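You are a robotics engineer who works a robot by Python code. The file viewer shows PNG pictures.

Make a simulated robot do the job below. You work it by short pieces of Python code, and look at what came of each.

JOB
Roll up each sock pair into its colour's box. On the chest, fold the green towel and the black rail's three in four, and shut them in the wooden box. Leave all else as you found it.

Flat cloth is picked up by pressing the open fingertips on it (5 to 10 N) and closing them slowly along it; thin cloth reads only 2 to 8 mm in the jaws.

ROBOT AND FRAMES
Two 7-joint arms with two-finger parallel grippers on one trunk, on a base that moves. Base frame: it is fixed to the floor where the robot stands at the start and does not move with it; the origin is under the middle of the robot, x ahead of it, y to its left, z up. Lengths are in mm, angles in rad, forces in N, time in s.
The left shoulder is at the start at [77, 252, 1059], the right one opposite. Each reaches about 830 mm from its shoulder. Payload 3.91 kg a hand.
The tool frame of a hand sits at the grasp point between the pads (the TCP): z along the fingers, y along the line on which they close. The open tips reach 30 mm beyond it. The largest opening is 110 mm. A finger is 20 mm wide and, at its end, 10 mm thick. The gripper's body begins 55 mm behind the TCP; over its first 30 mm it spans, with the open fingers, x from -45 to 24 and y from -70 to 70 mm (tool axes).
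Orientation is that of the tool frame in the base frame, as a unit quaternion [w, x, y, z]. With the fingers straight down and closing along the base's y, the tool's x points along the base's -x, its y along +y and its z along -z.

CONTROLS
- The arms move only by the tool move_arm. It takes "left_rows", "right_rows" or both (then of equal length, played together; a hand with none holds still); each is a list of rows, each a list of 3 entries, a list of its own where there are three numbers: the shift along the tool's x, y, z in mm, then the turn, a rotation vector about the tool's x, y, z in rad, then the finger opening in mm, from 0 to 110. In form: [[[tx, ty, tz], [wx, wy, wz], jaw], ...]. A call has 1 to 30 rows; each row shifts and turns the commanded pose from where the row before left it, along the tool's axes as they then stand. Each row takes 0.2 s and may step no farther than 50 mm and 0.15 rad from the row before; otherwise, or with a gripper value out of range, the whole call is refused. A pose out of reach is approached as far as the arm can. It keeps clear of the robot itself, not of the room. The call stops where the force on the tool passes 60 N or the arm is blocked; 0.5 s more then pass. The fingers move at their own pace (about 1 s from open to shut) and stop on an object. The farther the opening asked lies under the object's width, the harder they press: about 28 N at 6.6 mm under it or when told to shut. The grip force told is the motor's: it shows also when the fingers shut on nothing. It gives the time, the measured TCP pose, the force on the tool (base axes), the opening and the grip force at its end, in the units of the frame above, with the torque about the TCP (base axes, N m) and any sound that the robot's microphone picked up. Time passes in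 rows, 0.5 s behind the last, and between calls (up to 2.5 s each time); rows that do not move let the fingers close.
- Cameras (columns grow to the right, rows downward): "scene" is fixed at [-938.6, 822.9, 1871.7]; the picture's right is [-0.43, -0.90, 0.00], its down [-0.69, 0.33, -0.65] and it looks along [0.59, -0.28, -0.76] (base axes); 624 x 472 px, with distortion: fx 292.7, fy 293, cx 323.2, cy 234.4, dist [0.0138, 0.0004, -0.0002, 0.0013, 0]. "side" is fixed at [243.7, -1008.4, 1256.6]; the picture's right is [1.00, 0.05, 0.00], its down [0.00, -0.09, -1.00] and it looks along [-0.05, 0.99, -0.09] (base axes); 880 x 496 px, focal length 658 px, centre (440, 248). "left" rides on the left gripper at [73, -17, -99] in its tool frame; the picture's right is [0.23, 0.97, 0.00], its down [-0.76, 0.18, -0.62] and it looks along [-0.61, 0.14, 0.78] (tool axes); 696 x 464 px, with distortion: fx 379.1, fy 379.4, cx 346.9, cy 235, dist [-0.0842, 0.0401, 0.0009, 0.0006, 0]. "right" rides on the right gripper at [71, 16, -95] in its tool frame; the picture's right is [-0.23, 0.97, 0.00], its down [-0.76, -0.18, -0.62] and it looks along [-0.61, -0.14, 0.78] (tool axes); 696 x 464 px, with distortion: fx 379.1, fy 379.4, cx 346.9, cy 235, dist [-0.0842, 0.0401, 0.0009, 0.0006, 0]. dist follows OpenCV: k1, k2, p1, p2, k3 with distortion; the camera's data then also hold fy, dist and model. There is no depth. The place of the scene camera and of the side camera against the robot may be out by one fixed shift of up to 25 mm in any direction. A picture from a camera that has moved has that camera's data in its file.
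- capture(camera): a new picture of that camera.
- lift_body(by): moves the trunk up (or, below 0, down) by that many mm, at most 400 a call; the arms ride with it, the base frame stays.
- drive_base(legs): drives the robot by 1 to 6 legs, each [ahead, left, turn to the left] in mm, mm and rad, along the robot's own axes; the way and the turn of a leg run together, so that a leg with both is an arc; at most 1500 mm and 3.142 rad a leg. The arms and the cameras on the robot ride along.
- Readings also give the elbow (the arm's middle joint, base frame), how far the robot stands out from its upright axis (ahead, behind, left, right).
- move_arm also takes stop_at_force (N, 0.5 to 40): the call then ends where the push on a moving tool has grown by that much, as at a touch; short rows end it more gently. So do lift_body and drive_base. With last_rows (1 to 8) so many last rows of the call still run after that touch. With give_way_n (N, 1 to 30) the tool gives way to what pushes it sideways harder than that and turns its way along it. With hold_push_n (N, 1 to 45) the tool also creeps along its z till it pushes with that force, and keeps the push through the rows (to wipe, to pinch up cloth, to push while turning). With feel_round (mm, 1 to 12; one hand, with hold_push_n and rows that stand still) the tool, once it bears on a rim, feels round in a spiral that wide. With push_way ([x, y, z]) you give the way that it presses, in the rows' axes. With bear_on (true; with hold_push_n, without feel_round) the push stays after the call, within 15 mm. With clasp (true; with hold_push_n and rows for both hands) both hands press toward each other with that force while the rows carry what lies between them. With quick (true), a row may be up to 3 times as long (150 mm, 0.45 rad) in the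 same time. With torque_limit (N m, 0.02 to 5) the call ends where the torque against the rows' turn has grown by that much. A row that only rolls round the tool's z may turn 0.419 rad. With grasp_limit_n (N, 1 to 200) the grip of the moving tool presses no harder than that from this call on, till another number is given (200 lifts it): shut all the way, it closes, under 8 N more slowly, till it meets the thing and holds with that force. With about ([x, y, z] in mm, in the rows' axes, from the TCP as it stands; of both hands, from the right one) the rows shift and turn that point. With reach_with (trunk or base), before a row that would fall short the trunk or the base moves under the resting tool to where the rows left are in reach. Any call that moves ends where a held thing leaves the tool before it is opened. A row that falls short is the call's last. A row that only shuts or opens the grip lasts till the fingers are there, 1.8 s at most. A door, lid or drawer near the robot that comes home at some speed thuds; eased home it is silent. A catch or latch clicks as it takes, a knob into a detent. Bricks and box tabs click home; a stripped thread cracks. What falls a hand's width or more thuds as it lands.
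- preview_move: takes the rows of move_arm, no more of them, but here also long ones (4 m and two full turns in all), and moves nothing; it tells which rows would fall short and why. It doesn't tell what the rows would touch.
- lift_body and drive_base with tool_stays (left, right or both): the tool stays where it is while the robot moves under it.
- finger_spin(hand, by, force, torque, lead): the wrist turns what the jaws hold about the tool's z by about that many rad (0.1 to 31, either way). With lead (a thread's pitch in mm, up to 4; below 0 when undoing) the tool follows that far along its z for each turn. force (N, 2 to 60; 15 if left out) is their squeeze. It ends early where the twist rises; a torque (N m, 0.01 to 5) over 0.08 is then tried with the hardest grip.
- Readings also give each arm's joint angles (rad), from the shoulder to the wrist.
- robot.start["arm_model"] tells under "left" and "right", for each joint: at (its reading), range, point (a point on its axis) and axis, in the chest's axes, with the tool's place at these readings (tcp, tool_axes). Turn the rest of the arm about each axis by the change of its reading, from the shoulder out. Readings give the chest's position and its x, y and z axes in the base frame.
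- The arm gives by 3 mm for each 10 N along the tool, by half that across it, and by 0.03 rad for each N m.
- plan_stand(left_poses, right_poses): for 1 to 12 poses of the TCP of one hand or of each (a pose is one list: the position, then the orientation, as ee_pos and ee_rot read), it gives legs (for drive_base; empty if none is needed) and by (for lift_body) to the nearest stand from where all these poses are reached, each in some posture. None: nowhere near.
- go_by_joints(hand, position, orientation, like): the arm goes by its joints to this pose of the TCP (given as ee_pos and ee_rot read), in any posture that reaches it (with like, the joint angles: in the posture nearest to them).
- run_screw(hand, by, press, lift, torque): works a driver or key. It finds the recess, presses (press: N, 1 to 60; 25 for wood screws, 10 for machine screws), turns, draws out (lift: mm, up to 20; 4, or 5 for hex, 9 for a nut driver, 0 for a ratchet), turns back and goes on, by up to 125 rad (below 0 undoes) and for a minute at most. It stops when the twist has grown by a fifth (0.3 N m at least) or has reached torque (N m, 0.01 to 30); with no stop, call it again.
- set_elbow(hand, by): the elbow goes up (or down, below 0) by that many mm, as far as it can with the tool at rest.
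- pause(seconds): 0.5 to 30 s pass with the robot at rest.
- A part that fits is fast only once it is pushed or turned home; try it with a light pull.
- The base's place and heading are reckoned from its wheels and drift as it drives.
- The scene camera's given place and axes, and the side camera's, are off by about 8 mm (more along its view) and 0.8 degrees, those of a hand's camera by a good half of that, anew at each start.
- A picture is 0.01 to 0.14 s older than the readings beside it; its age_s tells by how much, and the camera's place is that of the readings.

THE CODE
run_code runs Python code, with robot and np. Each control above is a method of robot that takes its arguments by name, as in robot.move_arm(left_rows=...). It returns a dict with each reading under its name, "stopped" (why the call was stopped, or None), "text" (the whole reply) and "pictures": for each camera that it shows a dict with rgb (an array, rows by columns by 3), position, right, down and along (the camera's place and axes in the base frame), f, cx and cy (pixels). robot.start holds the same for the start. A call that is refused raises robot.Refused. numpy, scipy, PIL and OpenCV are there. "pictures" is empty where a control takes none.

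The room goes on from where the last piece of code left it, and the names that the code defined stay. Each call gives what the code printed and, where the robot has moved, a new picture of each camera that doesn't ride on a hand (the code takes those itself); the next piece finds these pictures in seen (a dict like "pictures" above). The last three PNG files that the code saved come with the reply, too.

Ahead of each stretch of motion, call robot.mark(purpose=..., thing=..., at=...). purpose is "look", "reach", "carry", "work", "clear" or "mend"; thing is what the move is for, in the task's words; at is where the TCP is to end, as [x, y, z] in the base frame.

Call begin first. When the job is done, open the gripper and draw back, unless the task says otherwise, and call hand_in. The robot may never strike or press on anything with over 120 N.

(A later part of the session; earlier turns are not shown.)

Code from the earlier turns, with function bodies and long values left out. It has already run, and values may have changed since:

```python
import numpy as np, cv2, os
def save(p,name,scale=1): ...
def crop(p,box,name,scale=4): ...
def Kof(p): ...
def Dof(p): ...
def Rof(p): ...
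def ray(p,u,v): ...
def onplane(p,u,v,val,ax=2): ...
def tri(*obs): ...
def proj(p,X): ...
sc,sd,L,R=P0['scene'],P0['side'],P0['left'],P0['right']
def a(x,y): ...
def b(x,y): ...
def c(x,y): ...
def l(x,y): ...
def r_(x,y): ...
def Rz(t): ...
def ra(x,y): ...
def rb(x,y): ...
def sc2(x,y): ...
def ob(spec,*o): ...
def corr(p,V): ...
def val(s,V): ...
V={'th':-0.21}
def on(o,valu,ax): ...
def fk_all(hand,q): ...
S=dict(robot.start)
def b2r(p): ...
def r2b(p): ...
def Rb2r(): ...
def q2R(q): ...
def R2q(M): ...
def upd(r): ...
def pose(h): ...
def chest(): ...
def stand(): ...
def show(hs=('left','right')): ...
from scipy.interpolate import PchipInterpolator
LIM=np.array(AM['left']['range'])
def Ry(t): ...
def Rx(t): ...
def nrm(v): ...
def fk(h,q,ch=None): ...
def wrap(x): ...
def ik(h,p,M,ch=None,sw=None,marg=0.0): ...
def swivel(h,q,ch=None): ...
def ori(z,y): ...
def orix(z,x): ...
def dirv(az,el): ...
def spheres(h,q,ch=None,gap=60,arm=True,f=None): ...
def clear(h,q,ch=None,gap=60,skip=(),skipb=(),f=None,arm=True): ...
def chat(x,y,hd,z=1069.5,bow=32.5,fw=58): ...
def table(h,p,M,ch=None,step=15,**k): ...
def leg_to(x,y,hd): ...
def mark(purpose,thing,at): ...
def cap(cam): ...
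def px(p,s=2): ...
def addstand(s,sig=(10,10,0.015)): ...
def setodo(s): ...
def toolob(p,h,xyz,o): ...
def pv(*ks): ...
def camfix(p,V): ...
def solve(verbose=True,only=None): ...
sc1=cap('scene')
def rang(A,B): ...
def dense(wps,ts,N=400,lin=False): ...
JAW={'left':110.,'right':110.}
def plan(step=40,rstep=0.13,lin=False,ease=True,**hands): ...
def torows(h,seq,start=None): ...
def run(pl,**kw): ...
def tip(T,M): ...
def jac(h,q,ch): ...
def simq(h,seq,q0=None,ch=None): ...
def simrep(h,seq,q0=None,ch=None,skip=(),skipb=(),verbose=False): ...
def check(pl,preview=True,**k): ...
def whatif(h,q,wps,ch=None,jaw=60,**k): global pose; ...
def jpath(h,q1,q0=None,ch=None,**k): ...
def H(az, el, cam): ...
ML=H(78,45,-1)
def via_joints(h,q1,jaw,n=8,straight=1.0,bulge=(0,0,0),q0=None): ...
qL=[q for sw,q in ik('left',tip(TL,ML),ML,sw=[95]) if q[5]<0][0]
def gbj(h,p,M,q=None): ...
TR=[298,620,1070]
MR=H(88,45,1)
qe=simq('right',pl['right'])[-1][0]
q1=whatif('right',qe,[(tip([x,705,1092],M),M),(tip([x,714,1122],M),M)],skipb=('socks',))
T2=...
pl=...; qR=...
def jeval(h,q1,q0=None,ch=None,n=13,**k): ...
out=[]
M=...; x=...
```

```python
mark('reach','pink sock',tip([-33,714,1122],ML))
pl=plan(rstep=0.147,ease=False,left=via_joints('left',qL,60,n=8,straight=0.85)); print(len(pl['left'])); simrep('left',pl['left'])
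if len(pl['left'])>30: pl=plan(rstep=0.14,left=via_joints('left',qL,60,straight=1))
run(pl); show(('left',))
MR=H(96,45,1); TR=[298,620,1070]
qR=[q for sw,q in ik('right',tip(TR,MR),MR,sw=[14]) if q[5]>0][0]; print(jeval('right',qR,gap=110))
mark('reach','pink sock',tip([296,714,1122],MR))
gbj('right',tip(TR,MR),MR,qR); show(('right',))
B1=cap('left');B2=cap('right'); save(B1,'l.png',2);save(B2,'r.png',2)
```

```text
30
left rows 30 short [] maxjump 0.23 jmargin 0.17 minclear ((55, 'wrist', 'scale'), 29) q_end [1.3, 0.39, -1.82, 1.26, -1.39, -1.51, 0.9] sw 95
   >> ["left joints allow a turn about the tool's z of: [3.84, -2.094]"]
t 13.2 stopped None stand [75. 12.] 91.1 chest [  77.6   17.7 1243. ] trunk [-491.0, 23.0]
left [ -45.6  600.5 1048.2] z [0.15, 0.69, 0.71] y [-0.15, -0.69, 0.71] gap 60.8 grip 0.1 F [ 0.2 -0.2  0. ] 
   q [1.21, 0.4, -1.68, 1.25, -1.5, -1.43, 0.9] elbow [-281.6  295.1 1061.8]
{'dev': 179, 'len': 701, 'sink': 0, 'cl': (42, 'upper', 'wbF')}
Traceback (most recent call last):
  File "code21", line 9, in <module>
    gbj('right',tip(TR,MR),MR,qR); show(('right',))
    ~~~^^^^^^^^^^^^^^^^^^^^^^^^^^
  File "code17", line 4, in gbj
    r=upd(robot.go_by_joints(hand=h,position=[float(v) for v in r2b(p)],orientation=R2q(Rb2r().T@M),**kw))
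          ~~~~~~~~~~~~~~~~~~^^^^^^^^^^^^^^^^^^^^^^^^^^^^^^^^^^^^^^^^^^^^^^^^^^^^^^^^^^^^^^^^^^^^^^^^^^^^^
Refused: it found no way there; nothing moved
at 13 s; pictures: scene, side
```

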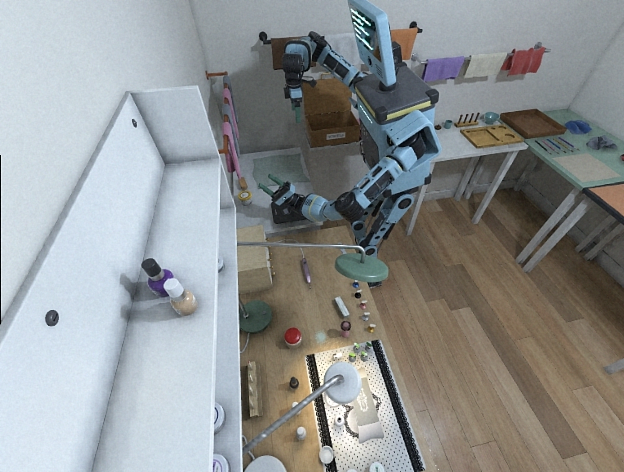

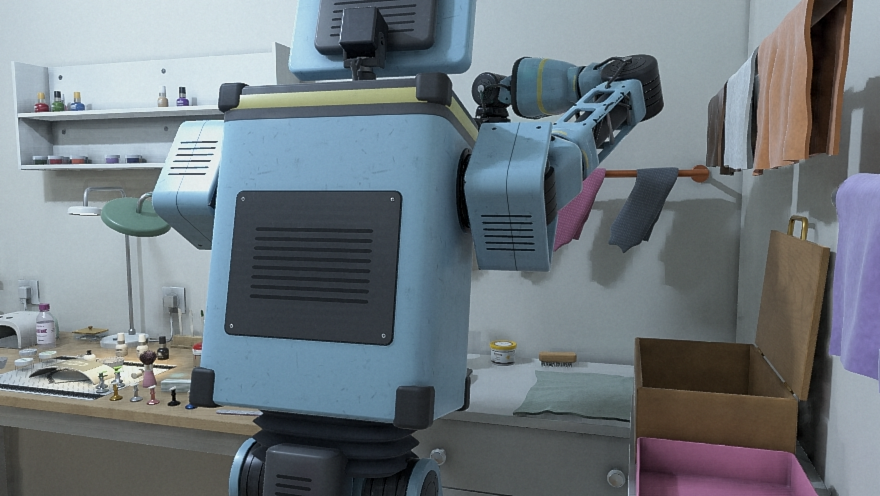

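```python
def jeval(h,q1,q0=None,ch=None,n=13,**k):
    q0=np.array(S[h+'_joint angles'] if q0 is None else q0); ch=ch or chest(); ps=[];cl=[]; T=np.linspace(0,1,n)
    for t in T:
        f=fk(h,q0+(q1-q0)*t,ch); ps.append(f['p']); cl.append(clear(h,None,ch,f=f,**k))
    ps=np.array(ps); d=ps[-1]-ps[0]; tt=np.clip((ps-ps[0])@d/max(d@d,1e-6),0,1); dev=np.linalg.norm(ps-ps[0]-tt[:,None]*d,axis=1).max()
    return dict(dev=round(dev),sync=round(np.linalg.norm(ps-ps[0]-T[:,None]*d,axis=1).max()),len=round(np.linalg.norm(np.diff(ps,axis=0),axis=1).sum()),sink=round(min(ps[0,2],ps[-1,2])-ps[:,2].min()),cl=min(cl))
print(jeval('right',qR,gap=110))
MR=H(92,45,1)
for sw,q in ik('right',tip(TR,MR),MR,sw=[90,110,125]): print(sw,np.round(q,2).tolist(),jeval('right',q,gap=110))
qR=[q for sw,q in ik('right',tip(TR,MR),MR,sw=[5]) if q[5]>0][0]
q0=np.array(S['right_joint angles']); rng=np.random.default_rng(0); best=[]
def cost(qm):
    if np.any(qm<LIM[:,0]) or np.any(qm>LIM[:,1]): return 1e9,None,None
    e1=jeval('right',qm,q0,n=7,gap=110); e2=jeval('right',qR,qm,n=7,gap=110)
    return e1['len']+e2['len']+10*max(0,45-min(e1['cl'][0],e2['cl'][0]))+40*(np.abs(qm-q0).max()+np.abs(qR-qm).max()),e1,e2
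qm=(q0+qR)/2; cb=cost(qm)
for it in range(500):
    qn=qm+rng.normal(0,0.15 if it<300 else 0.06,7)*(rng.random(7)<0.5); cn=cost(qn)
    if cn[0]<cb[0]: qm,cb=qn,cn
print(np.round(qm,2).tolist(),cb,fk('right',qm)['p'],fk('right',qm)['M'][:,2],swivel('right',qm))
B1=cap('left'); save(B1,'l.png',2)
```

```text
{'dev': 179, 'sync': 290, 'len': 701, 'sink': 0, 'cl': (42, 'upper', 'wbF')}
90 [1.16, 0.62, -1.6, 1.37, -1.47, -1.48, 0.83] {'dev': 201, 'sync': 201, 'len': 535, 'sink': 0, 'cl': (-9, 'finger', 'socks')}
90 [1.16, 0.62, -1.6, 1.37, 1.67, 1.48, -2.31] {'dev': 99, 'sync': 205, 'len': 532, 'sink': 0, 'cl': (19, 'fore', 'wbF')}
110 [1.41, 0.57, -2.02, 1.37, -1.2, -1.71, 0.88] {'dev': 198, 'sync': 198, 'len': 532, 'sink': 0, 'cl': (-9, 'finger', 'socks')}
110 [1.41, 0.57, -2.02, 1.37, 1.94, 1.71, -2.26] {'dev': 98, 'sync': 202, 'len': 533, 'sink': 0, 'cl': (58, 'fore', 'wbL')}
125 [1.56, 0.48, -2.31, 1.37, -0.99, -1.86, 0.96] {'dev': 199, 'sync': 200, 'len': 539, 'sink': 0, 'cl': (-9, 'finger', 'socks')}
125 [1.56, 0.48, -2.31, 1.37, 2.15, 1.86, -2.18] {'dev': 102, 'sync': 202, 'len': 545, 'sink': 0, 'cl': (58, 'finger', 'socks')}
[1.16, 0.32, -0.64, 1.05, -0.45, 1.89, -1.99] (np.float64(532.2898352910919), {'dev': 72, 'sync': 80, 'len': 189, 'sink': 0, 'cl': (45, 'wrist', 'socks')}, {'dev': 50, 'sync': 77, 'len': 246, 'sink': 0, 'cl': (45, 'upper', 'wbF')}) [ 190.3  481.7 1164.7] [-0.7 -0.7  0.3] 40.43031006776682
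at 13 s; pictures: l.png
```

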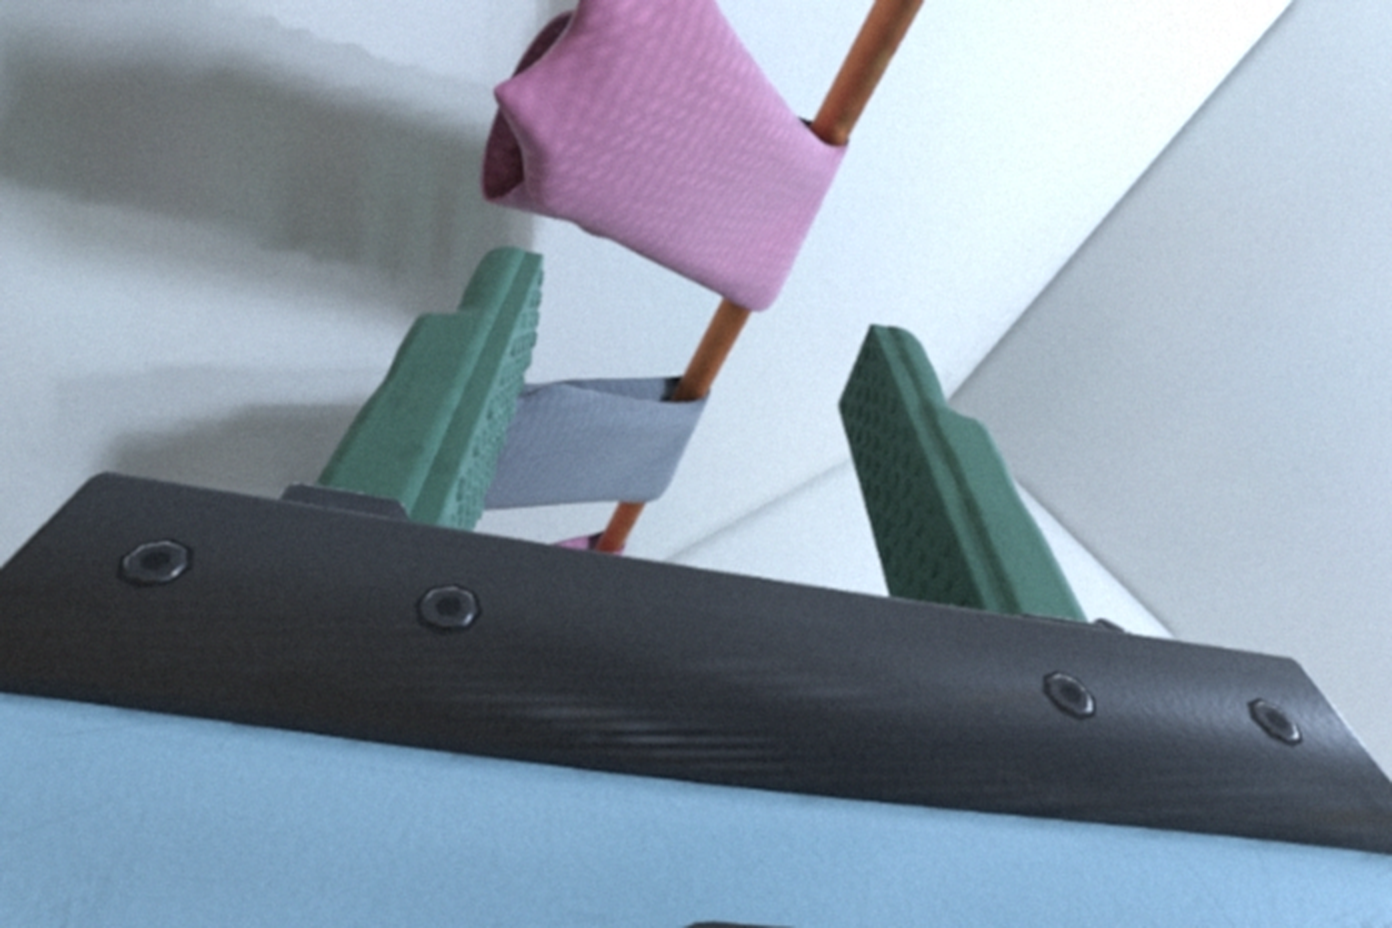

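```python
def rotlen(h,q0,q1,n=7,ch=None):
    Ms=[fk(h,q0+(q1-q0)*t,ch)['M'] for t in np.linspace(0,1,n)]; return sum(rang(a_,b_) for a_,b_ in zip(Ms[:-1],Ms[1:]))
def findvia(h,q1,q0=None,want=45,iters=600,**k):
    q0=np.array(S[h+'_joint angles'] if q0 is None else q0); rng=np.random.default_rng(0)
    def cost(qm):
        if np.any(qm<LIM[:,0]+.05) or np.any(qm>LIM[:,1]-.05): return 1e9,None,None
        e1=jeval(h,qm,q0,n=7,**k); e2=jeval(h,q1,qm,n=7,**k)
        return e1['len']+e2['len']+10*max(0,want-min(e1['cl'][0],e2['cl'][0]))+40*(np.abs(qm-q0).max()+np.abs(q1-qm).max())+200*(rotlen(h,q0,qm)+rotlen(h,qm,q1))+5*max(0,max(e1['sync'],e2['sync'])-150),e1,e2
    qm=(q0+q1)/2; cb=cost(qm)
    for it in range(iters):
        qn=qm+rng.normal(0,0.2 if it<iters*.6 else 0.06,7)*(rng.random(7)<0.5); cn=cost(qn)
        if cn[0]<cb[0]: qm,cb=qn,cn
    f=fk(h,qm); print('via',np.round(qm,2).tolist(),cb,f['p'],f['M'][:,2],round(swivel(h,qm)),'rot',rotlen(h,q0,qm),rotlen(h,qm,q1)); return qm,cb
def gq(h,q): f=fk(h,q); return gbj(h,f['p'],f['M'],q)
qm,cb=findvia('right',qR,gap=110)
if min(cb[1]['cl'][0],cb[2]['cl'][0])>35:
    mark('reach','pink sock',tip([296,714,1122],MR))
    gq('right',qm); show(('right',))
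    gq('right',qR); show(('right',))
    B2=cap('right'); save(B2,'r.png',2)
```

```text
via [1.07, 0.29, -0.7, 0.96, -0.23, 1.67, -1.9] (np.float64(1286.75337648625), {'dev': 91, 'sync': 100, 'len': 255, 'sink': 0, 'cl': (45, 'wrist', 'socks')}, {'dev': 35, 'sync': 55, 'len': 194, 'sink': 0, 'cl': (45, 'finger', 'socks')}) [ 176.9  524.2 1135.6] [-0.7 -0.4  0.6] 43 rot 2.295144729913247 1.4329894456362655
Traceback (most recent call last):
  File "code23", line 19, in <module>
    gq('right',qm); show(('right',))
    ~~^^^^^^^^^^^^
  File "code23", line 15, in gq
    def gq(h,q): f=fk(h,q); return gbj(h,f['p'],f['M'],q)
                                   ~~~^^^^^^^^^^^^^^^^^^^
  File "code17", line 4, in gbj
    r=upd(robot.go_by_joints(hand=h,position=[float(v) for v in r2b(p)],orientation=R2q(Rb2r().T@M),**kw))
          ~~~~~~~~~~~~~~~~~~^^^^^^^^^^^^^^^^^^^^^^^^^^^^^^^^^^^^^^^^^^^^^^^^^^^^^^^^^^^^^^^^^^^^^^^^^^^^^
Refused: it found no way there; nothing moved
at 13 s; pictures: scene, side
```

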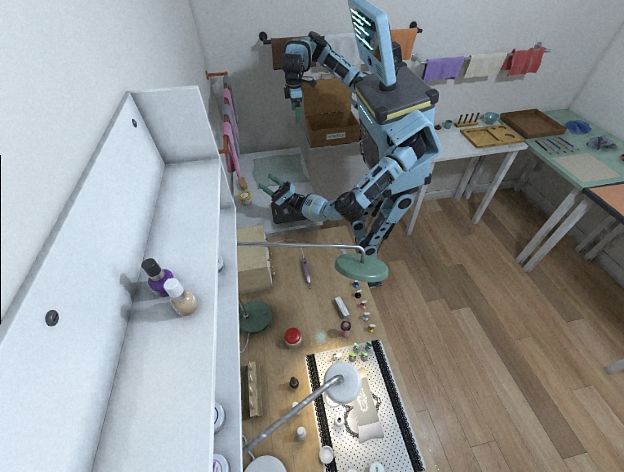

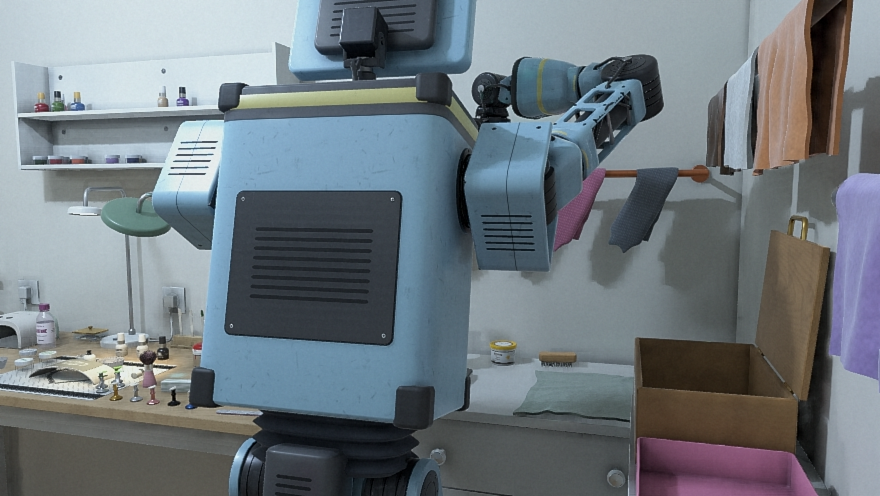

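```python
def jwps(h,qs,jaw,n=4):
    q0=np.array(S[h+'_joint angles']); qs=[q0]+list(qs); T=np.linspace(0,1,len(qs)); cs=PchipInterpolator(T,np.array(qs)); w=[]
    for t in np.linspace(0,1,n*(len(qs)-1)+1)[1:]:
        f=fk(h,cs(t)); w.append((f['p'],f['M'],JAW[h]+(jaw-JAW[h])*min(1,t*1.5)))
    return w
pl=plan(rstep=0.145,right=jwps('right',[qm,qR],60)); check(pl,verbose=True)
```

```text
right rows 27 short [] maxjump 0.12 jmargin 0.33 minclear ((-31, 'upper', 'wbF'), 26) q_end [0.8, 0.54, -0.99, 1.37, 1.27, 1.15, -2.28] sw 61
   0 [2.39, 0.54, -1.76, 1.72, -0.97, 1.59, -1.98] 107 (79, 'upper', 'btow')
   1 [2.34, 0.52, -1.74, 1.64, -0.88, 1.57, -2.0] 105 (85, 'upper', 'btow')
   2 [2.27, 0.5, -1.72, 1.57, -0.8, 1.56, -2.02] 103 (91, 'upper', 'btow')
   3 [2.21, 0.49, -1.7, 1.5, -0.72, 1.56, -2.04] 101 (94, 'upper', 'btow')
   4 [2.14, 0.48, -1.67, 1.44, -0.64, 1.55, -2.07] 99 (96, 'upper', 'btow')
   5 [2.08, 0.48, -1.65, 1.37, -0.55, 1.56, -2.08] 96 (97, 'upper', 'btow')
   6 [2.01, 0.48, -1.63, 1.31, -0.47, 1.56, -2.1] 94 (96, 'wrist', 'socks')
   7 [1.94, 0.47, -1.6, 1.26, -0.39, 1.57, -2.12] 93 (73, 'wrist', 'socks')
   8 [1.87, 0.46, -1.58, 1.2, -0.31, 1.57, -2.13] 91 (56, 'wrist', 'socks')
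   9 [1.8, 0.46, -1.55, 1.15, -0.23, 1.58, -2.15] 89 (46, 'wrist', 'socks')
   10 [1.73, 0.45, -1.52, 1.1, -0.15, 1.6, -2.16] 87 (39, 'wrist', 'socks')
   11 [1.65, 0.45, -1.5, 1.06, -0.07, 1.61, -2.17] 86 (34, 'wrist', 'socks')
   12 [1.58, 0.44, -1.47, 1.02, 0.01, 1.63, -2.18] 84 (34, 'wrist', 'socks')
   13 [1.5, 0.44, -1.44, 1.0, 0.1, 1.64, -2.19] 83 (37, 'wrist', 'socks')
   14 [1.43, 0.44, -1.4, 0.98, 0.18, 1.66, -2.19] 81 (45, 'wrist', 'socks')
   15 [1.35, 0.44, -1.37, 0.96, 0.26, 1.68, -2.2] 79 (63, 'wrist', 'socks')
   16 [1.28, 0.44, -1.34, 0.96, 0.35, 1.68, -2.2] 78 (69, 'upper', 'wbF')
   17 [1.21, 0.44, -1.3, 0.97, 0.43, 1.67, -2.21] 76 (52, 'upper', 'wbF')
   18 [1.14, 0.43, -1.27, 0.97, 0.52, 1.67, -2.21] 74 (37, 'upper', 'wbF')
   19 [1.08, 0.44, -1.24, 1.0, 0.6, 1.63, -2.21] 72 (24, 'upper', 'wbF')
   20 [1.03, 0.44, -1.2, 1.01, 0.69, 1.59, -2.2] 71 (13, 'upper', 'wbF')
   21 [0.97, 0.45, -1.17, 1.04, 0.78, 1.53, -2.2] 69 (3, 'upper', 'wbF')
   22 [0.93, 0.45, -1.14, 1.07, 0.87, 1.47, -2.2] 67 (-5, 'upper', 'wbF')
   23 [0.88, 0.47, -1.11, 1.12, 0.97, 1.4, -2.2] 65 (-14, 'upper', 'wbF')
   24 [0.85, 0.49, -1.07, 1.21, 1.08, 1.31, -2.22] 64 (-22, 'upper', 'wbF')
   25 [0.81, 0.52, -1.02, 1.31, 1.2, 1.2, -2.25] 62 (-29, 'upper', 'wbF')
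   26 [0.8, 0.54, -0.99, 1.37, 1.27, 1.15, -2.28] 61 (-31, 'upper', 'wbF')
every row is in reach
at 13 s; pictures: scene, side
```

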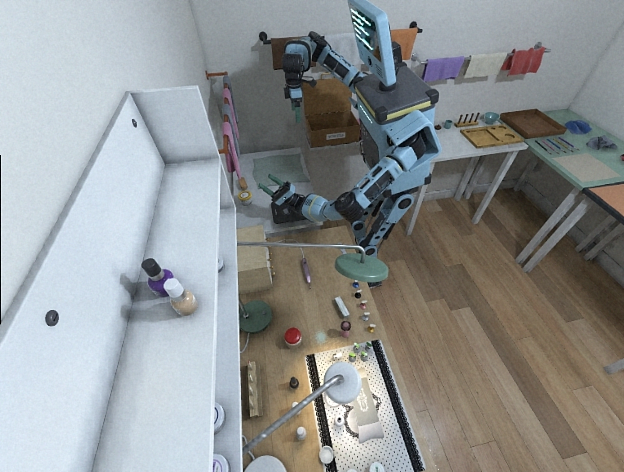

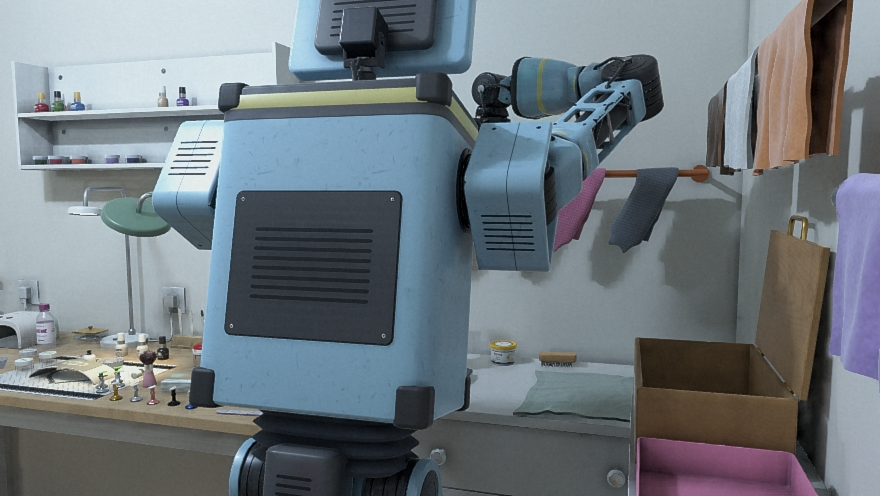

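```python
def sweep(h,q,sw1,ch=None,**k):
    f=fk(h,q,ch); s0=swivel(h,q,ch); cl=[]
    for s in np.linspace(s0,sw1,15):
        c=ik(h,f['p'],f['M'],ch,sw=[s])
        if not c: print('  no ik at',s); break
        q=min(c,key=lambda t:np.abs(t[1]-q).max())[1]; cl.append((clear(h,q,ch,**k),round(s)))
    print('  sweep',round(s0),'->',sw1,min(cl),np.round(q,2).tolist(),'dz',round(fk(h,q,ch)['E'][2]-f['E'][2])); return q
for W,az,el in(([300,540,1090],165,15),([300,540,1050],160,25),([290,560,1050],170,25)):
    z=dirv(az,el); 
    qv=None
    # roll chosen so that joint 7 stays about where it is
    best=[]
    for roll in np.arange(0,360,10):
        M=orix(z,[0,0,1])@Rz(np.radians(roll))
        for sw,q in ik('right',np.array(W)+190*z,M,sw=[85]):
            if q[5]>0: best.append((abs(q[6]+2.1),q))
    qv=min(best,key=lambda t:t[0])[1]
    pl=plan(rstep=0.145,right=via_joints('right',qv,60,n=5,straight=0.7)); q=simrep('right',pl['right'])
    q=sweep('right',q,-5)
    q=whatif('right',q,[(tip(TR,MR),MR)])
```

```text
right rows 19 short [] maxjump 0.1 jmargin 0.43 minclear ((60, 'upper', 'btow'), 8) q_end [1.37, 0.64, -1.37, 1.44, 0.3, 0.62, -1.98] sw 80
  sweep 80 -> -5 ((10, 'upper', 'wbF'), 44) [0.81, -0.08, 0.03, 1.44, -1.53, 1.23, -0.99] dz -149
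right rows 12 short [] maxjump 0.1 jmargin 0.0 minclear ((67, 'finger', 'socks'), 6) q_end [0.58, -0.4, 0.51, 1.37, -0.86, 0.9, -1.06] sw -38
right rows 21 short [] maxjump 0.1 jmargin 0.42 minclear ((58, 'wrist', 'socks'), 11) q_end [1.28, 0.6, -1.32, 1.37, 0.52, 0.72, -2.07] sw 77
  sweep 77 -> -5 ((5, 'upper', 'wbF'), 42) [0.78, -0.07, 0.04, 1.37, -1.33, 1.12, -1.02] dz -131
right rows 10 short [] maxjump 0.06 jmargin 0.0 minclear ((63, 'finger', 'socks'), 0) q_end [0.58, -0.4, 0.51, 1.37, -0.86, 0.9, -1.06] sw -38
right rows 19 short [] maxjump 0.09 jmargin 0.42 minclear ((52, 'wrist', 'socks'), 11) q_end [1.32, 0.54, -1.36, 1.26, 0.38, 0.88, -2.05] sw 79
  sweep 79 -> -5 ((23, 'upper', 'wbF'), 43) [0.84, -0.08, 0.03, 1.26, -1.28, 1.27, -1.19] dz -123
right rows 11 short [] maxjump 0.06 jmargin 0.01 minclear ((64, 'body', 'socks'), 0) q_end [0.57, -0.39, 0.5, 1.37, -0.85, 0.9, -1.07] sw -37
at 13 s; pictures: none, as the robot has not moved
```

```python
full=plan(rstep=0.145,right=jwps('right',[qm,qR],60))['right']
pl={'right':[(p-np.array([10,5,0])*min(1,i/10),M,j) for i,(p,M,j) in enumerate(full[:16])]}
q=simrep('right',pl['right']); q=sweep('right',q,15); whatif('right',q,[(tip(TR,MR),MR)])
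mark('reach','pink sock',tip([296,714,1122],MR))
run(pl); show(('right',))
q=np.array(S['right_joint angles']); qq=sweep('right',q,15); whatif('right',qq,[(tip(TR,MR),MR)])
```

```text
right rows 16 short [] maxjump 0.09 jmargin 0.36 minclear ((39, 'wrist', 'socks'), 11) q_end [1.34, 0.43, -1.37, 1.0, 0.25, 1.64, -2.21] sw 79
  sweep 79 -> 15 ((51, 'upper', 'wbF'), 47) [0.98, 0.09, -0.26, 1.0, -0.67, 1.76, -1.69] dz -91
right rows 13 short [] maxjump 0.12 jmargin 0.27 minclear ((70, 'wrist', 'chest'), 9) q_end [0.49, -0.13, 0.12, 1.37, -0.26, 0.74, -1.42] sw -11
   >> ["right joints allow a turn about the tool's z of: [5.585, -1.396]"]
t 16.9 stopped None stand [75. 12.] 91.1 chest [  77.5   17.5 1243.2] trunk [-491.0, 23.0]
right [ 163.2  517.7 1140.6] z [-0.72, -0.4, 0.57] y [-0.24, 0.91, 0.34] gap 74.1 grip 0.0 F [-0.   0.2  1.4] 
   q [1.34, 0.44, -1.37, 1.0, 0.26, 1.64, -2.21] elbow [ 437.8  329.1 1108. ]
  sweep 79 -> 15 ((51, 'upper', 'wbF'), 42) [0.97, 0.1, -0.26, 1.0, -0.67, 1.75, -1.69] dz -91
right rows 13 short [] maxjump 0.12 jmargin 0.27 minclear ((70, 'wrist', 'chest'), 9) q_end [0.49, -0.13, 0.12, 1.37, -0.26, 0.74, -1.42] sw -11
at 17 s; pictures: scene, side
```

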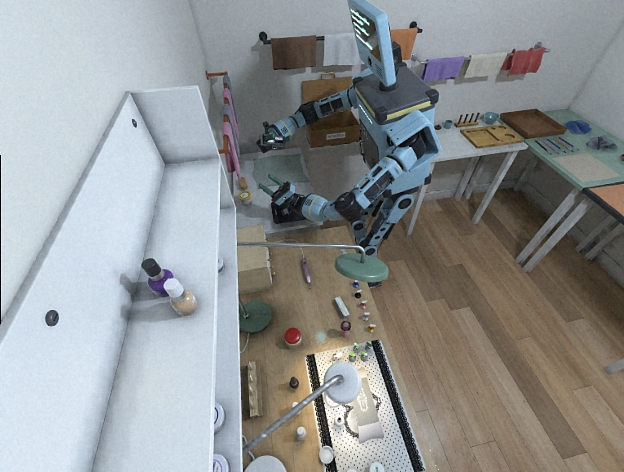

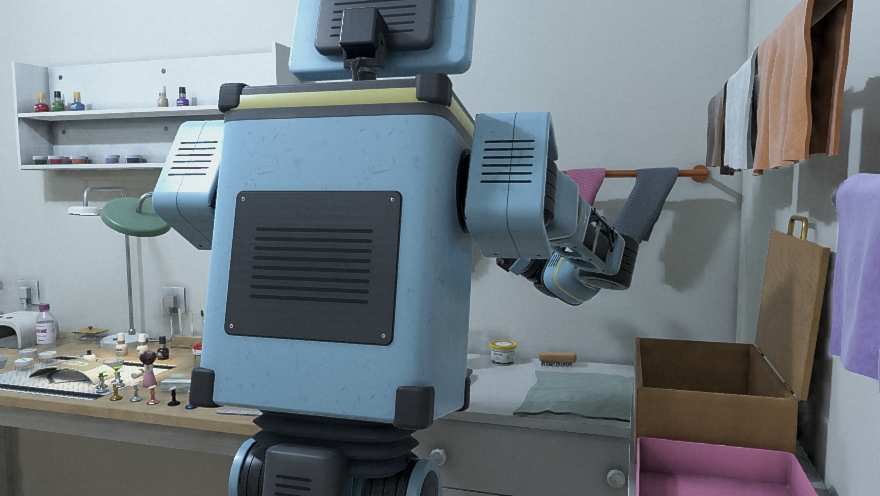

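```python
q=np.array(S['right_joint angles']); qq=sweep('right',q,27); whatif('right',qq,[(tip(TR,MR),MR)])
dz=fk('right',qq)['E'][2]-fk('right',q)['E'][2]
r=upd(robot.set_elbow(hand='right',by=float(dz))); show(('right',)); print(swivel('right',S['right_joint angles']))
pl=plan(right=[(tip(TR,MR),MR,60)]); qe=simrep('right',pl['right'])
if clear('right',qe)[0]>30:
    run(pl); show()
    B1=cap('left');B2=cap('right'); save(B2,'r.png',2)
```

```text
sweep 79 -> 27 ((51, 'upper', 'wbF'), 42) [1.01, 0.19, -0.45, 1.0, -0.5, 1.69, -1.77] dz -83
right rows 13 short [] maxjump 0.11 jmargin 0.34 minclear ((55, 'upper', 'wbF'), 2) q_end [0.48, -0.01, -0.04, 1.37, 0.03, 0.72, -1.61] sw 0
t 18.8 stopped None stand [75. 12.] 91.1 chest [  77.5   17.8 1242.7] trunk [-491.0, 23.0]
right [ 163.   517.8 1139.8] z [-0.72, -0.41, 0.57] y [-0.24, 0.91, 0.34] gap 74.1 grip 0.0 F [-0.1  0.6  1.6] 
   q [1.02, 0.21, -0.51, 1.0, -0.44, 1.68, -1.8] elbow [ 380.2  297.6 1029. ]
30.861873176571237
right rows 13 short [] maxjump 0.11 jmargin 0.35 minclear ((47, 'upper', 'wbF'), 3) q_end [0.49, 0.03, -0.09, 1.38, 0.13, 0.72, -1.68] sw 4
   >> ["right joints allow a turn about the tool's z of: [5.236, -1.571]"]
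t 21.9 stopped None stand [75. 12.] 91.1 chest [  77.3   17.8 1242.7] trunk [-491.0, 23.0]
left [ -46.3  600.3 1048.3] z [0.15, 0.69, 0.71] y [-0.15, -0.69, 0.71] gap 60.8 grip 0.0 F [ 0.6 -0.3  0. ] 
   q [1.22, 0.4, -1.68, 1.26, -1.5, -1.43, 0.9] elbow [-281.6  295.1 1061. ]
right [ 298.8  598.6 1048.7] z [-0.03, 0.7, 0.71] y [-0.02, 0.71, -0.7] gap 60.8 grip 0.1 F [0.  0.8 1.4] 
   q [0.49, 0.02, -0.08, 1.37, 0.1, 0.73, -1.66] elbow [332.2 157.5 924.7]
at 22 s; pictures: scene, side, r.png
```

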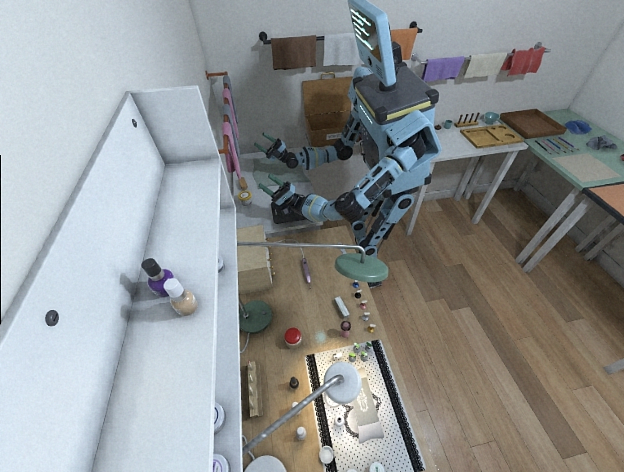

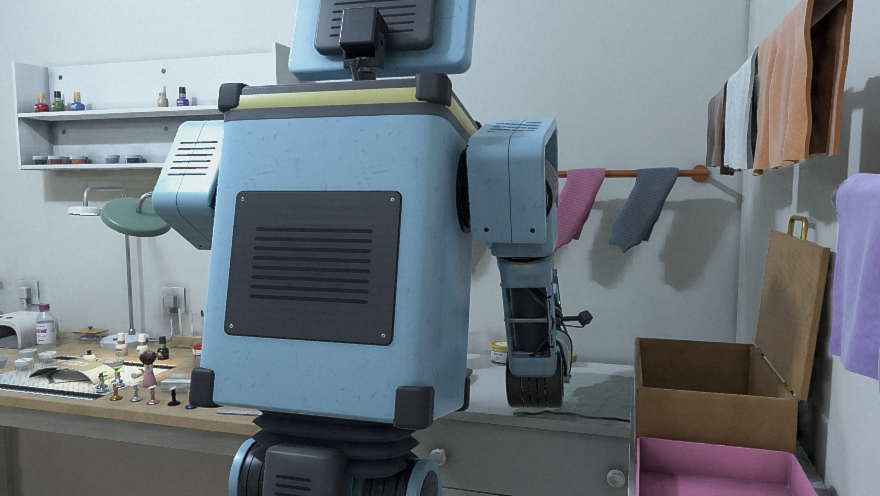

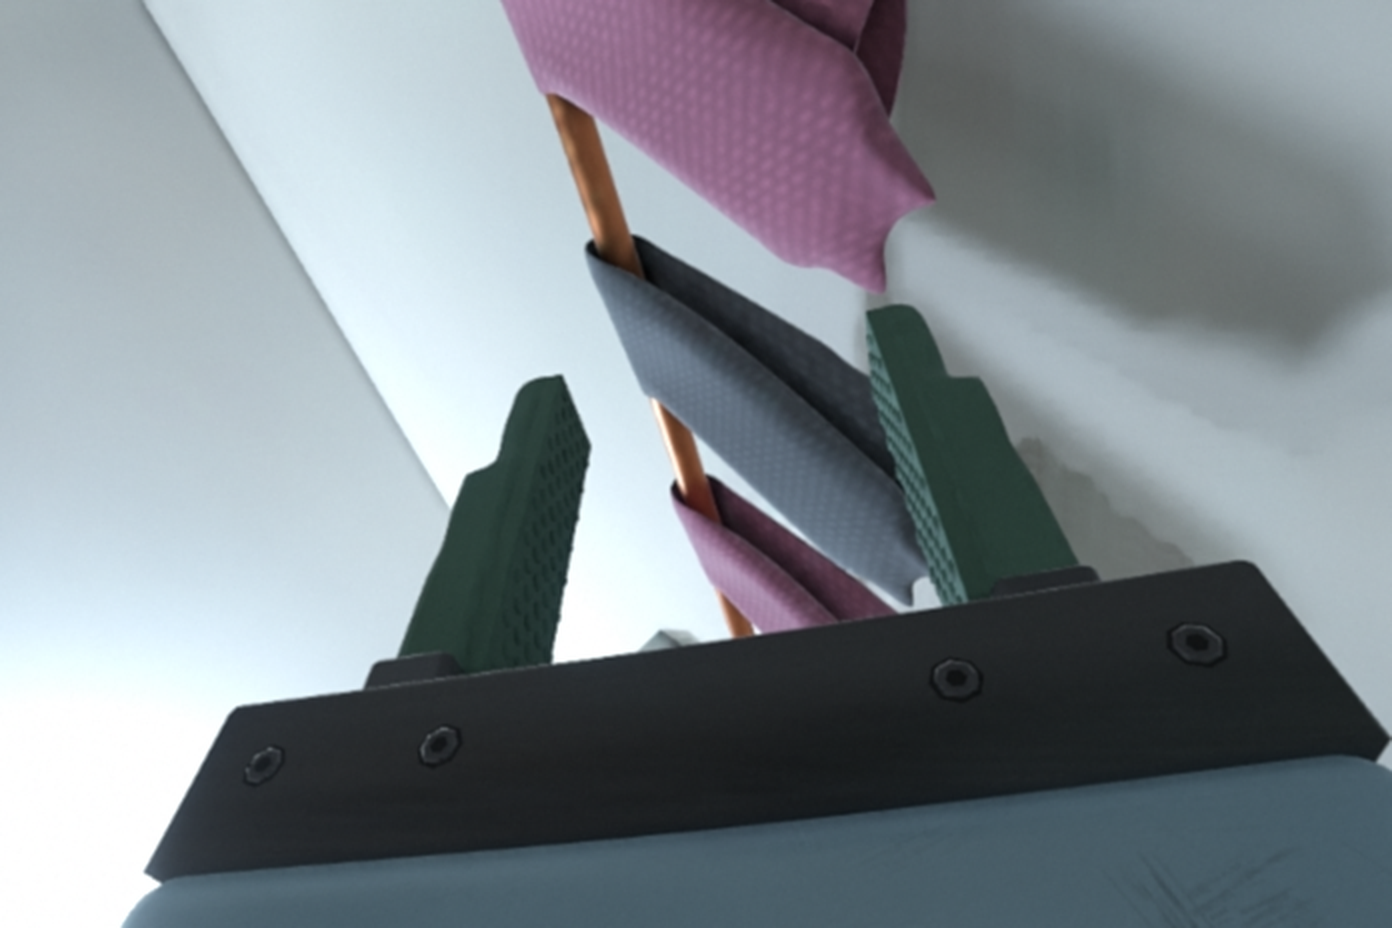

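```python
f=px(B2); g=px(B1)
print('pred pink2',proj(corr(B2,V),[V['p2x'],V['p2y'],V['p2z']])*2)
print('pink2 toe',T2(f(935,199),b(346,752),a(243,643)))
print('pink2 toe left corner',T2(f(883,293),(sd,470+424/6-.5,150+553/6-.5)))
print('grey1 left corner on plane',on(f(911,604),718,1))
print('pink1 toe planeY',on(g(497,94),718,1),on(g(497,94),1084,2), T2(g(497,94),(sc1,195+360/8-.5,50+1045/8-.5)))
print('pink1 cuff right',on(g(490,202),1108,2), 'cuff front rim',on(g(500,110),1108,2),'back rim',on(g(483,165),1108,2))
print('rail',on(g(835,130),1271,2),on(g(700,375),1271,2),on(f(570,110),1271,2),on(f(675,440),1271,2))
print('pink2 cuff rim',on(f(855,50),1108,2),on(f(873,0),1108,2),on(f(905,30),1108,2),on(f(893,110),1108,2))
```

```text
pred pink2 [[920.5 207.4]]
Traceback (most recent call last):
  File "code28", line 4, in <module>
    print('pink2 toe',T2(f(935,199),b(346,752),a(243,643)))
                      ~~^^^^^^^^^^^^^^^^^^^^^^^^^^^^^^^^^^
TypeError: 'list' object is not callable
at 22 s; pictures: none, as the robot has not moved
```

```python
def cr(p,x0,y0,s): return lambda x,y:(p,x0+x/s-.5,y0+y/s-.5)
a_sc=cr(sc,190,10,5); b_sd=cr(sd,440,0,3)
print('pink2 toe',T2(f(935,199),b_sd(346,752),a_sc(243,643)))
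print('pink2 toe left corner',T2(f(883,293),(sd,470+424/6-.5,150+553/6-.5)))
print('grey1 left corner on plane',on(f(911,604),718,1))
print('pink1 toe planeY',on(g(497,94),718,1),on(g(497,94),1084,2), T2(g(497,94),(sc1,195+360/8-.5,50+1045/8-.5)))
print('pink1 cuff right',on(g(490,202),1108,2), 'cuff front rim',on(g(500,110),1108,2),'back rim',on(g(483,165),1108,2))
print('rail',on(g(835,130),1271,2),on(g(700,375),1271,2),on(f(570,110),1271,2),on(f(675,440),1271,2))
print('pink2 cuff rim',on(f(855,50),1108,2),on(f(873,0),1108,2),on(f(905,30),1108,2),on(f(893,110),1108,2))
```

```text
Traceback (most recent call last):
  File "code29", line 4, in <module>
    print('pink2 toe',T2(f(935,199),b_sd(346,752),a_sc(243,643)))
                      ~~^^^^^^^^^^^^^^^^^^^^^^^^^^^^^^^^^^^^^^^^
TypeError: 'list' object is not callable
at 22 s; pictures: none, as the robot has not moved
```

```python
def TRI(*o): return tri(*[(corr(p,V),u,v) for p,u,v in o])
def ON(o,valu,ax):
    p,u,v=o; return onplane(corr(p,V),u,v,valu,ax)
print('pink2 toe',TRI(f(935,199),b_sd(346,752),a_sc(243,643)))
print('pink2 toe left corner',TRI(f(883,293),(sd,470+424/6-.5,150+553/6-.5)))
print('grey1 left corner on plane',ON(f(911,604),718,1))
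print('pink1 toe planeY',ON(g(497,94),718,1),ON(g(497,94),1084,2), TRI(g(497,94),(sc1,195+360/8-.5,50+1045/8-.5)))
print('pink1 cuff right',ON(g(490,202),1108,2), 'cuff front rim',ON(g(500,110),1108,2),'back rim',ON(g(483,165),1108,2))
print('rail',ON(g(835,130),1271,2),ON(g(700,375),1271,2),ON(f(570,110),1271,2),ON(f(675,440),1271,2))
print('pink2 cuff rim',ON(f(855,50),1108,2),ON(f(873,0),1108,2),ON(f(905,30),1108,2),ON(f(893,110),1108,2))
```

```text
pink2 toe (array([ 292.4,  717.7, 1082.6]), array([2.3, 1.5, 1.7]))
pink2 toe left corner (array([ 255.5,  722. , 1104.4]), array([1.5, 1.5]))
grey1 left corner on plane [  97.7  718.  1106.2]
pink1 toe planeY [ -35.9  718.  1088.2] [ -38.9  712.5 1084. ] (array([ -41. ,  716.4, 1081.7]), array([5., 5.]))
pink1 cuff right [   9.9  735.8 1108. ] cuff front rim [ -18.6  740.9 1108. ] back rim [   1.2  743.2 1108. ]
rail [ -19.1  726.4 1271. ] [ 133.   729.1 1271. ] [ 311.   735.5 1271. ] [ 124.1  729.3 1271. ]
pink2 cuff rim [ 330.7  727.3 1108. ] [ 340.5  738.1 1108. ] [ 328.6  751.9 1108. ] [ 308.8  741.9 1108. ]
at 22 s; pictures: none, as the robot has not moved
```

```python
pl=plan(step=22,left=[(tip([-38,698,1087],ML),ML,62),(tip([-34,712,1123],ML),ML,62)],right=[(tip([294,702,1087],MR),MR,62),(tip([297,714,1122],MR),MR,62)])
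check(pl,preview=False,skipb=('socks',))
mark('reach','pink socks',tip([297,714,1122],MR))
run(pl); show()
C1=cap('left');C2=cap('right'); save(C1,'l.png',1.5);save(C2,'r.png',1.5)
```

```text
left rows 7 short [] maxjump 0.1 jmargin 0.59 minclear ((31, 'cam', 'drawers'), 3) q_end [1.35, 0.23, -1.64, 0.9, -1.46, -1.27, 1.09] sw 88
right rows 7 short [] maxjump 0.1 jmargin 0.41 minclear ((76, 'wrist', 'chest'), 0) q_end [0.81, 0.01, -0.08, 1.05, 0.11, 0.73, -1.64] sw 4
   >> ["left joints allow a turn about the tool's z of: [4.014, -1.92]", "right joints allow a turn about the tool's z of: [5.061, -1.745]"]
t 23.7 stopped None stand [75. 12.] 91.1 chest [  77.5   18.  1242.7] trunk [-491.0, 23.0]
left [ -38.7  692.2 1101. ] z [0.15, 0.69, 0.71] y [-0.15, -0.69, 0.71] gap 60.8 grip 0.1 F [ 0.4 -0.5 -0.1] 
   q [1.35, 0.23, -1.65, 0.89, -1.45, -1.27, 1.09] elbow [-226.8  328.9 1094. ]
right [ 297.5  693.1 1101.3] z [-0.03, 0.71, 0.71] y [-0.02, 0.71, -0.71] gap 60.8 grip 0.0 F [-0.2  0.8  0.9] 
   q [0.81, 0.01, -0.07, 1.05, 0.09, 0.72, -1.63] elbow [325.4 250.4 977.1]
at 24 s; pictures: scene, side, l.png, r.png
```

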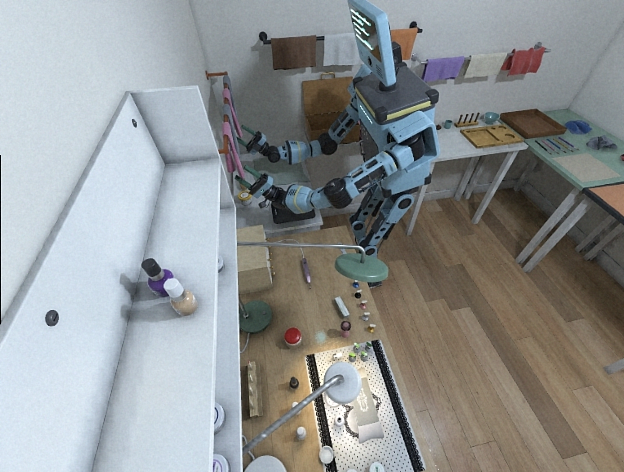

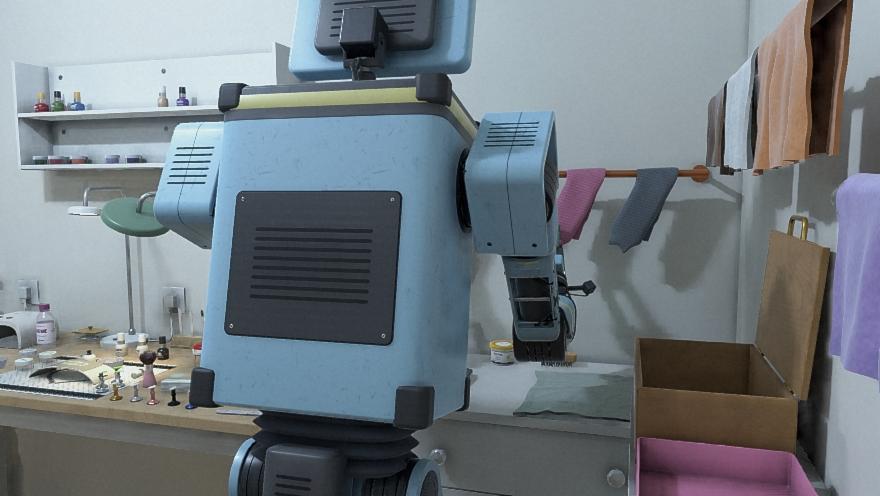

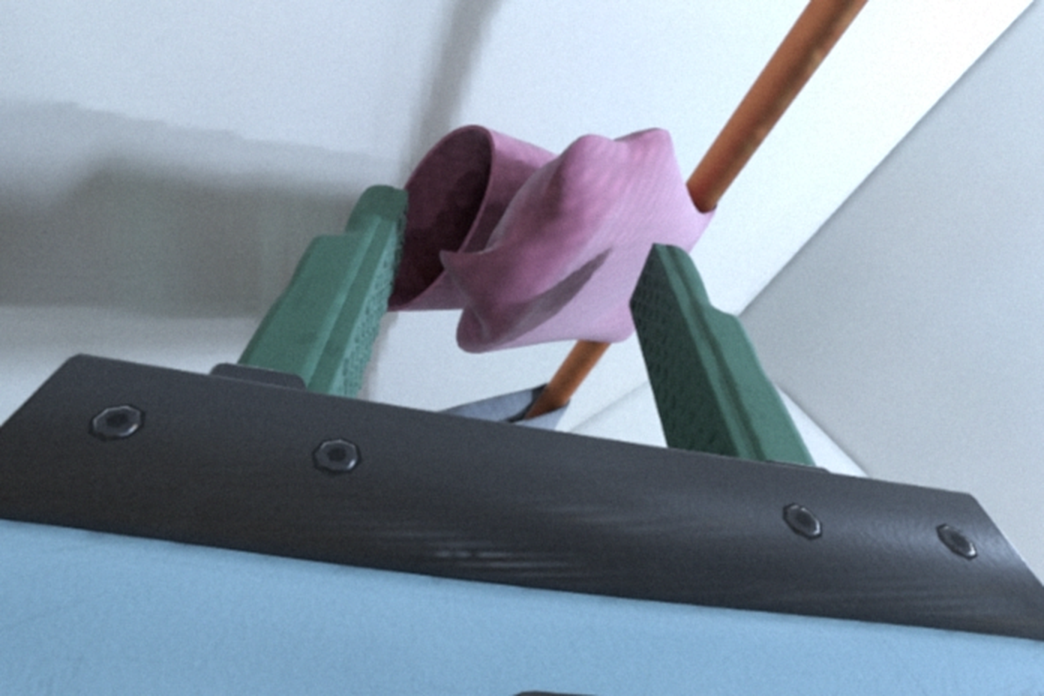

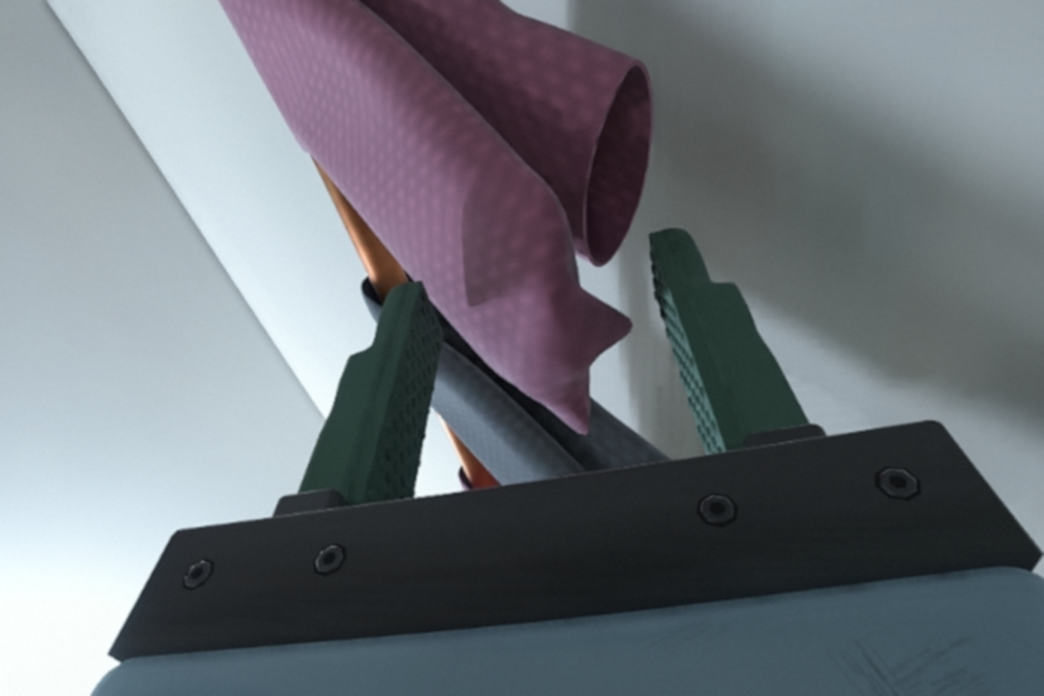

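```python
def jaws(n=4,**k):
    kw={x:k.pop(x) for x in list(k) if x not in('left','right')}
    rows={h+'_rows':[[[0,0,0],[0,0,0],float(JAW[h]+(j-JAW[h])*(i+1)/n)] for i in range(n)] for h,j in k.items()}
    r=upd(robot.move_arm(**rows,**kw)); JAW.update({h:float(j) for h,j in k.items()}); return r
r=jaws(n=3,left=0,right=0); show()
C1=cap('left');C2=cap('right'); save(C1,'l.png',1.5);save(C2,'r.png',1.5)
```

```text
t 35.4 stopped None stand [75. 12.] 91.1 chest [  77.4   17.8 1242.8] trunk [-491.0, 23.0]
left [ -38.4  691.8 1101.4] z [0.15, 0.69, 0.71] y [-0.15, -0.69, 0.71] gap 3.5 grip 8.1 F [ 0.5 -0.3  0. ] 
   q [1.35, 0.23, -1.65, 0.89, -1.45, -1.27, 1.09] elbow [-226.8  328.9 1094. ]
right [ 297.2  692.8 1101.4] z [-0.03, 0.71, 0.71] y [-0.02, 0.71, -0.71] gap 3.5 grip 12.6 F [-0.2  0.9  1.1] 
   q [0.81, 0.01, -0.07, 1.05, 0.09, 0.72, -1.63] elbow [325.4 250.4 977.1]
at 35 s; pictures: scene, side, l.png, r.png
```

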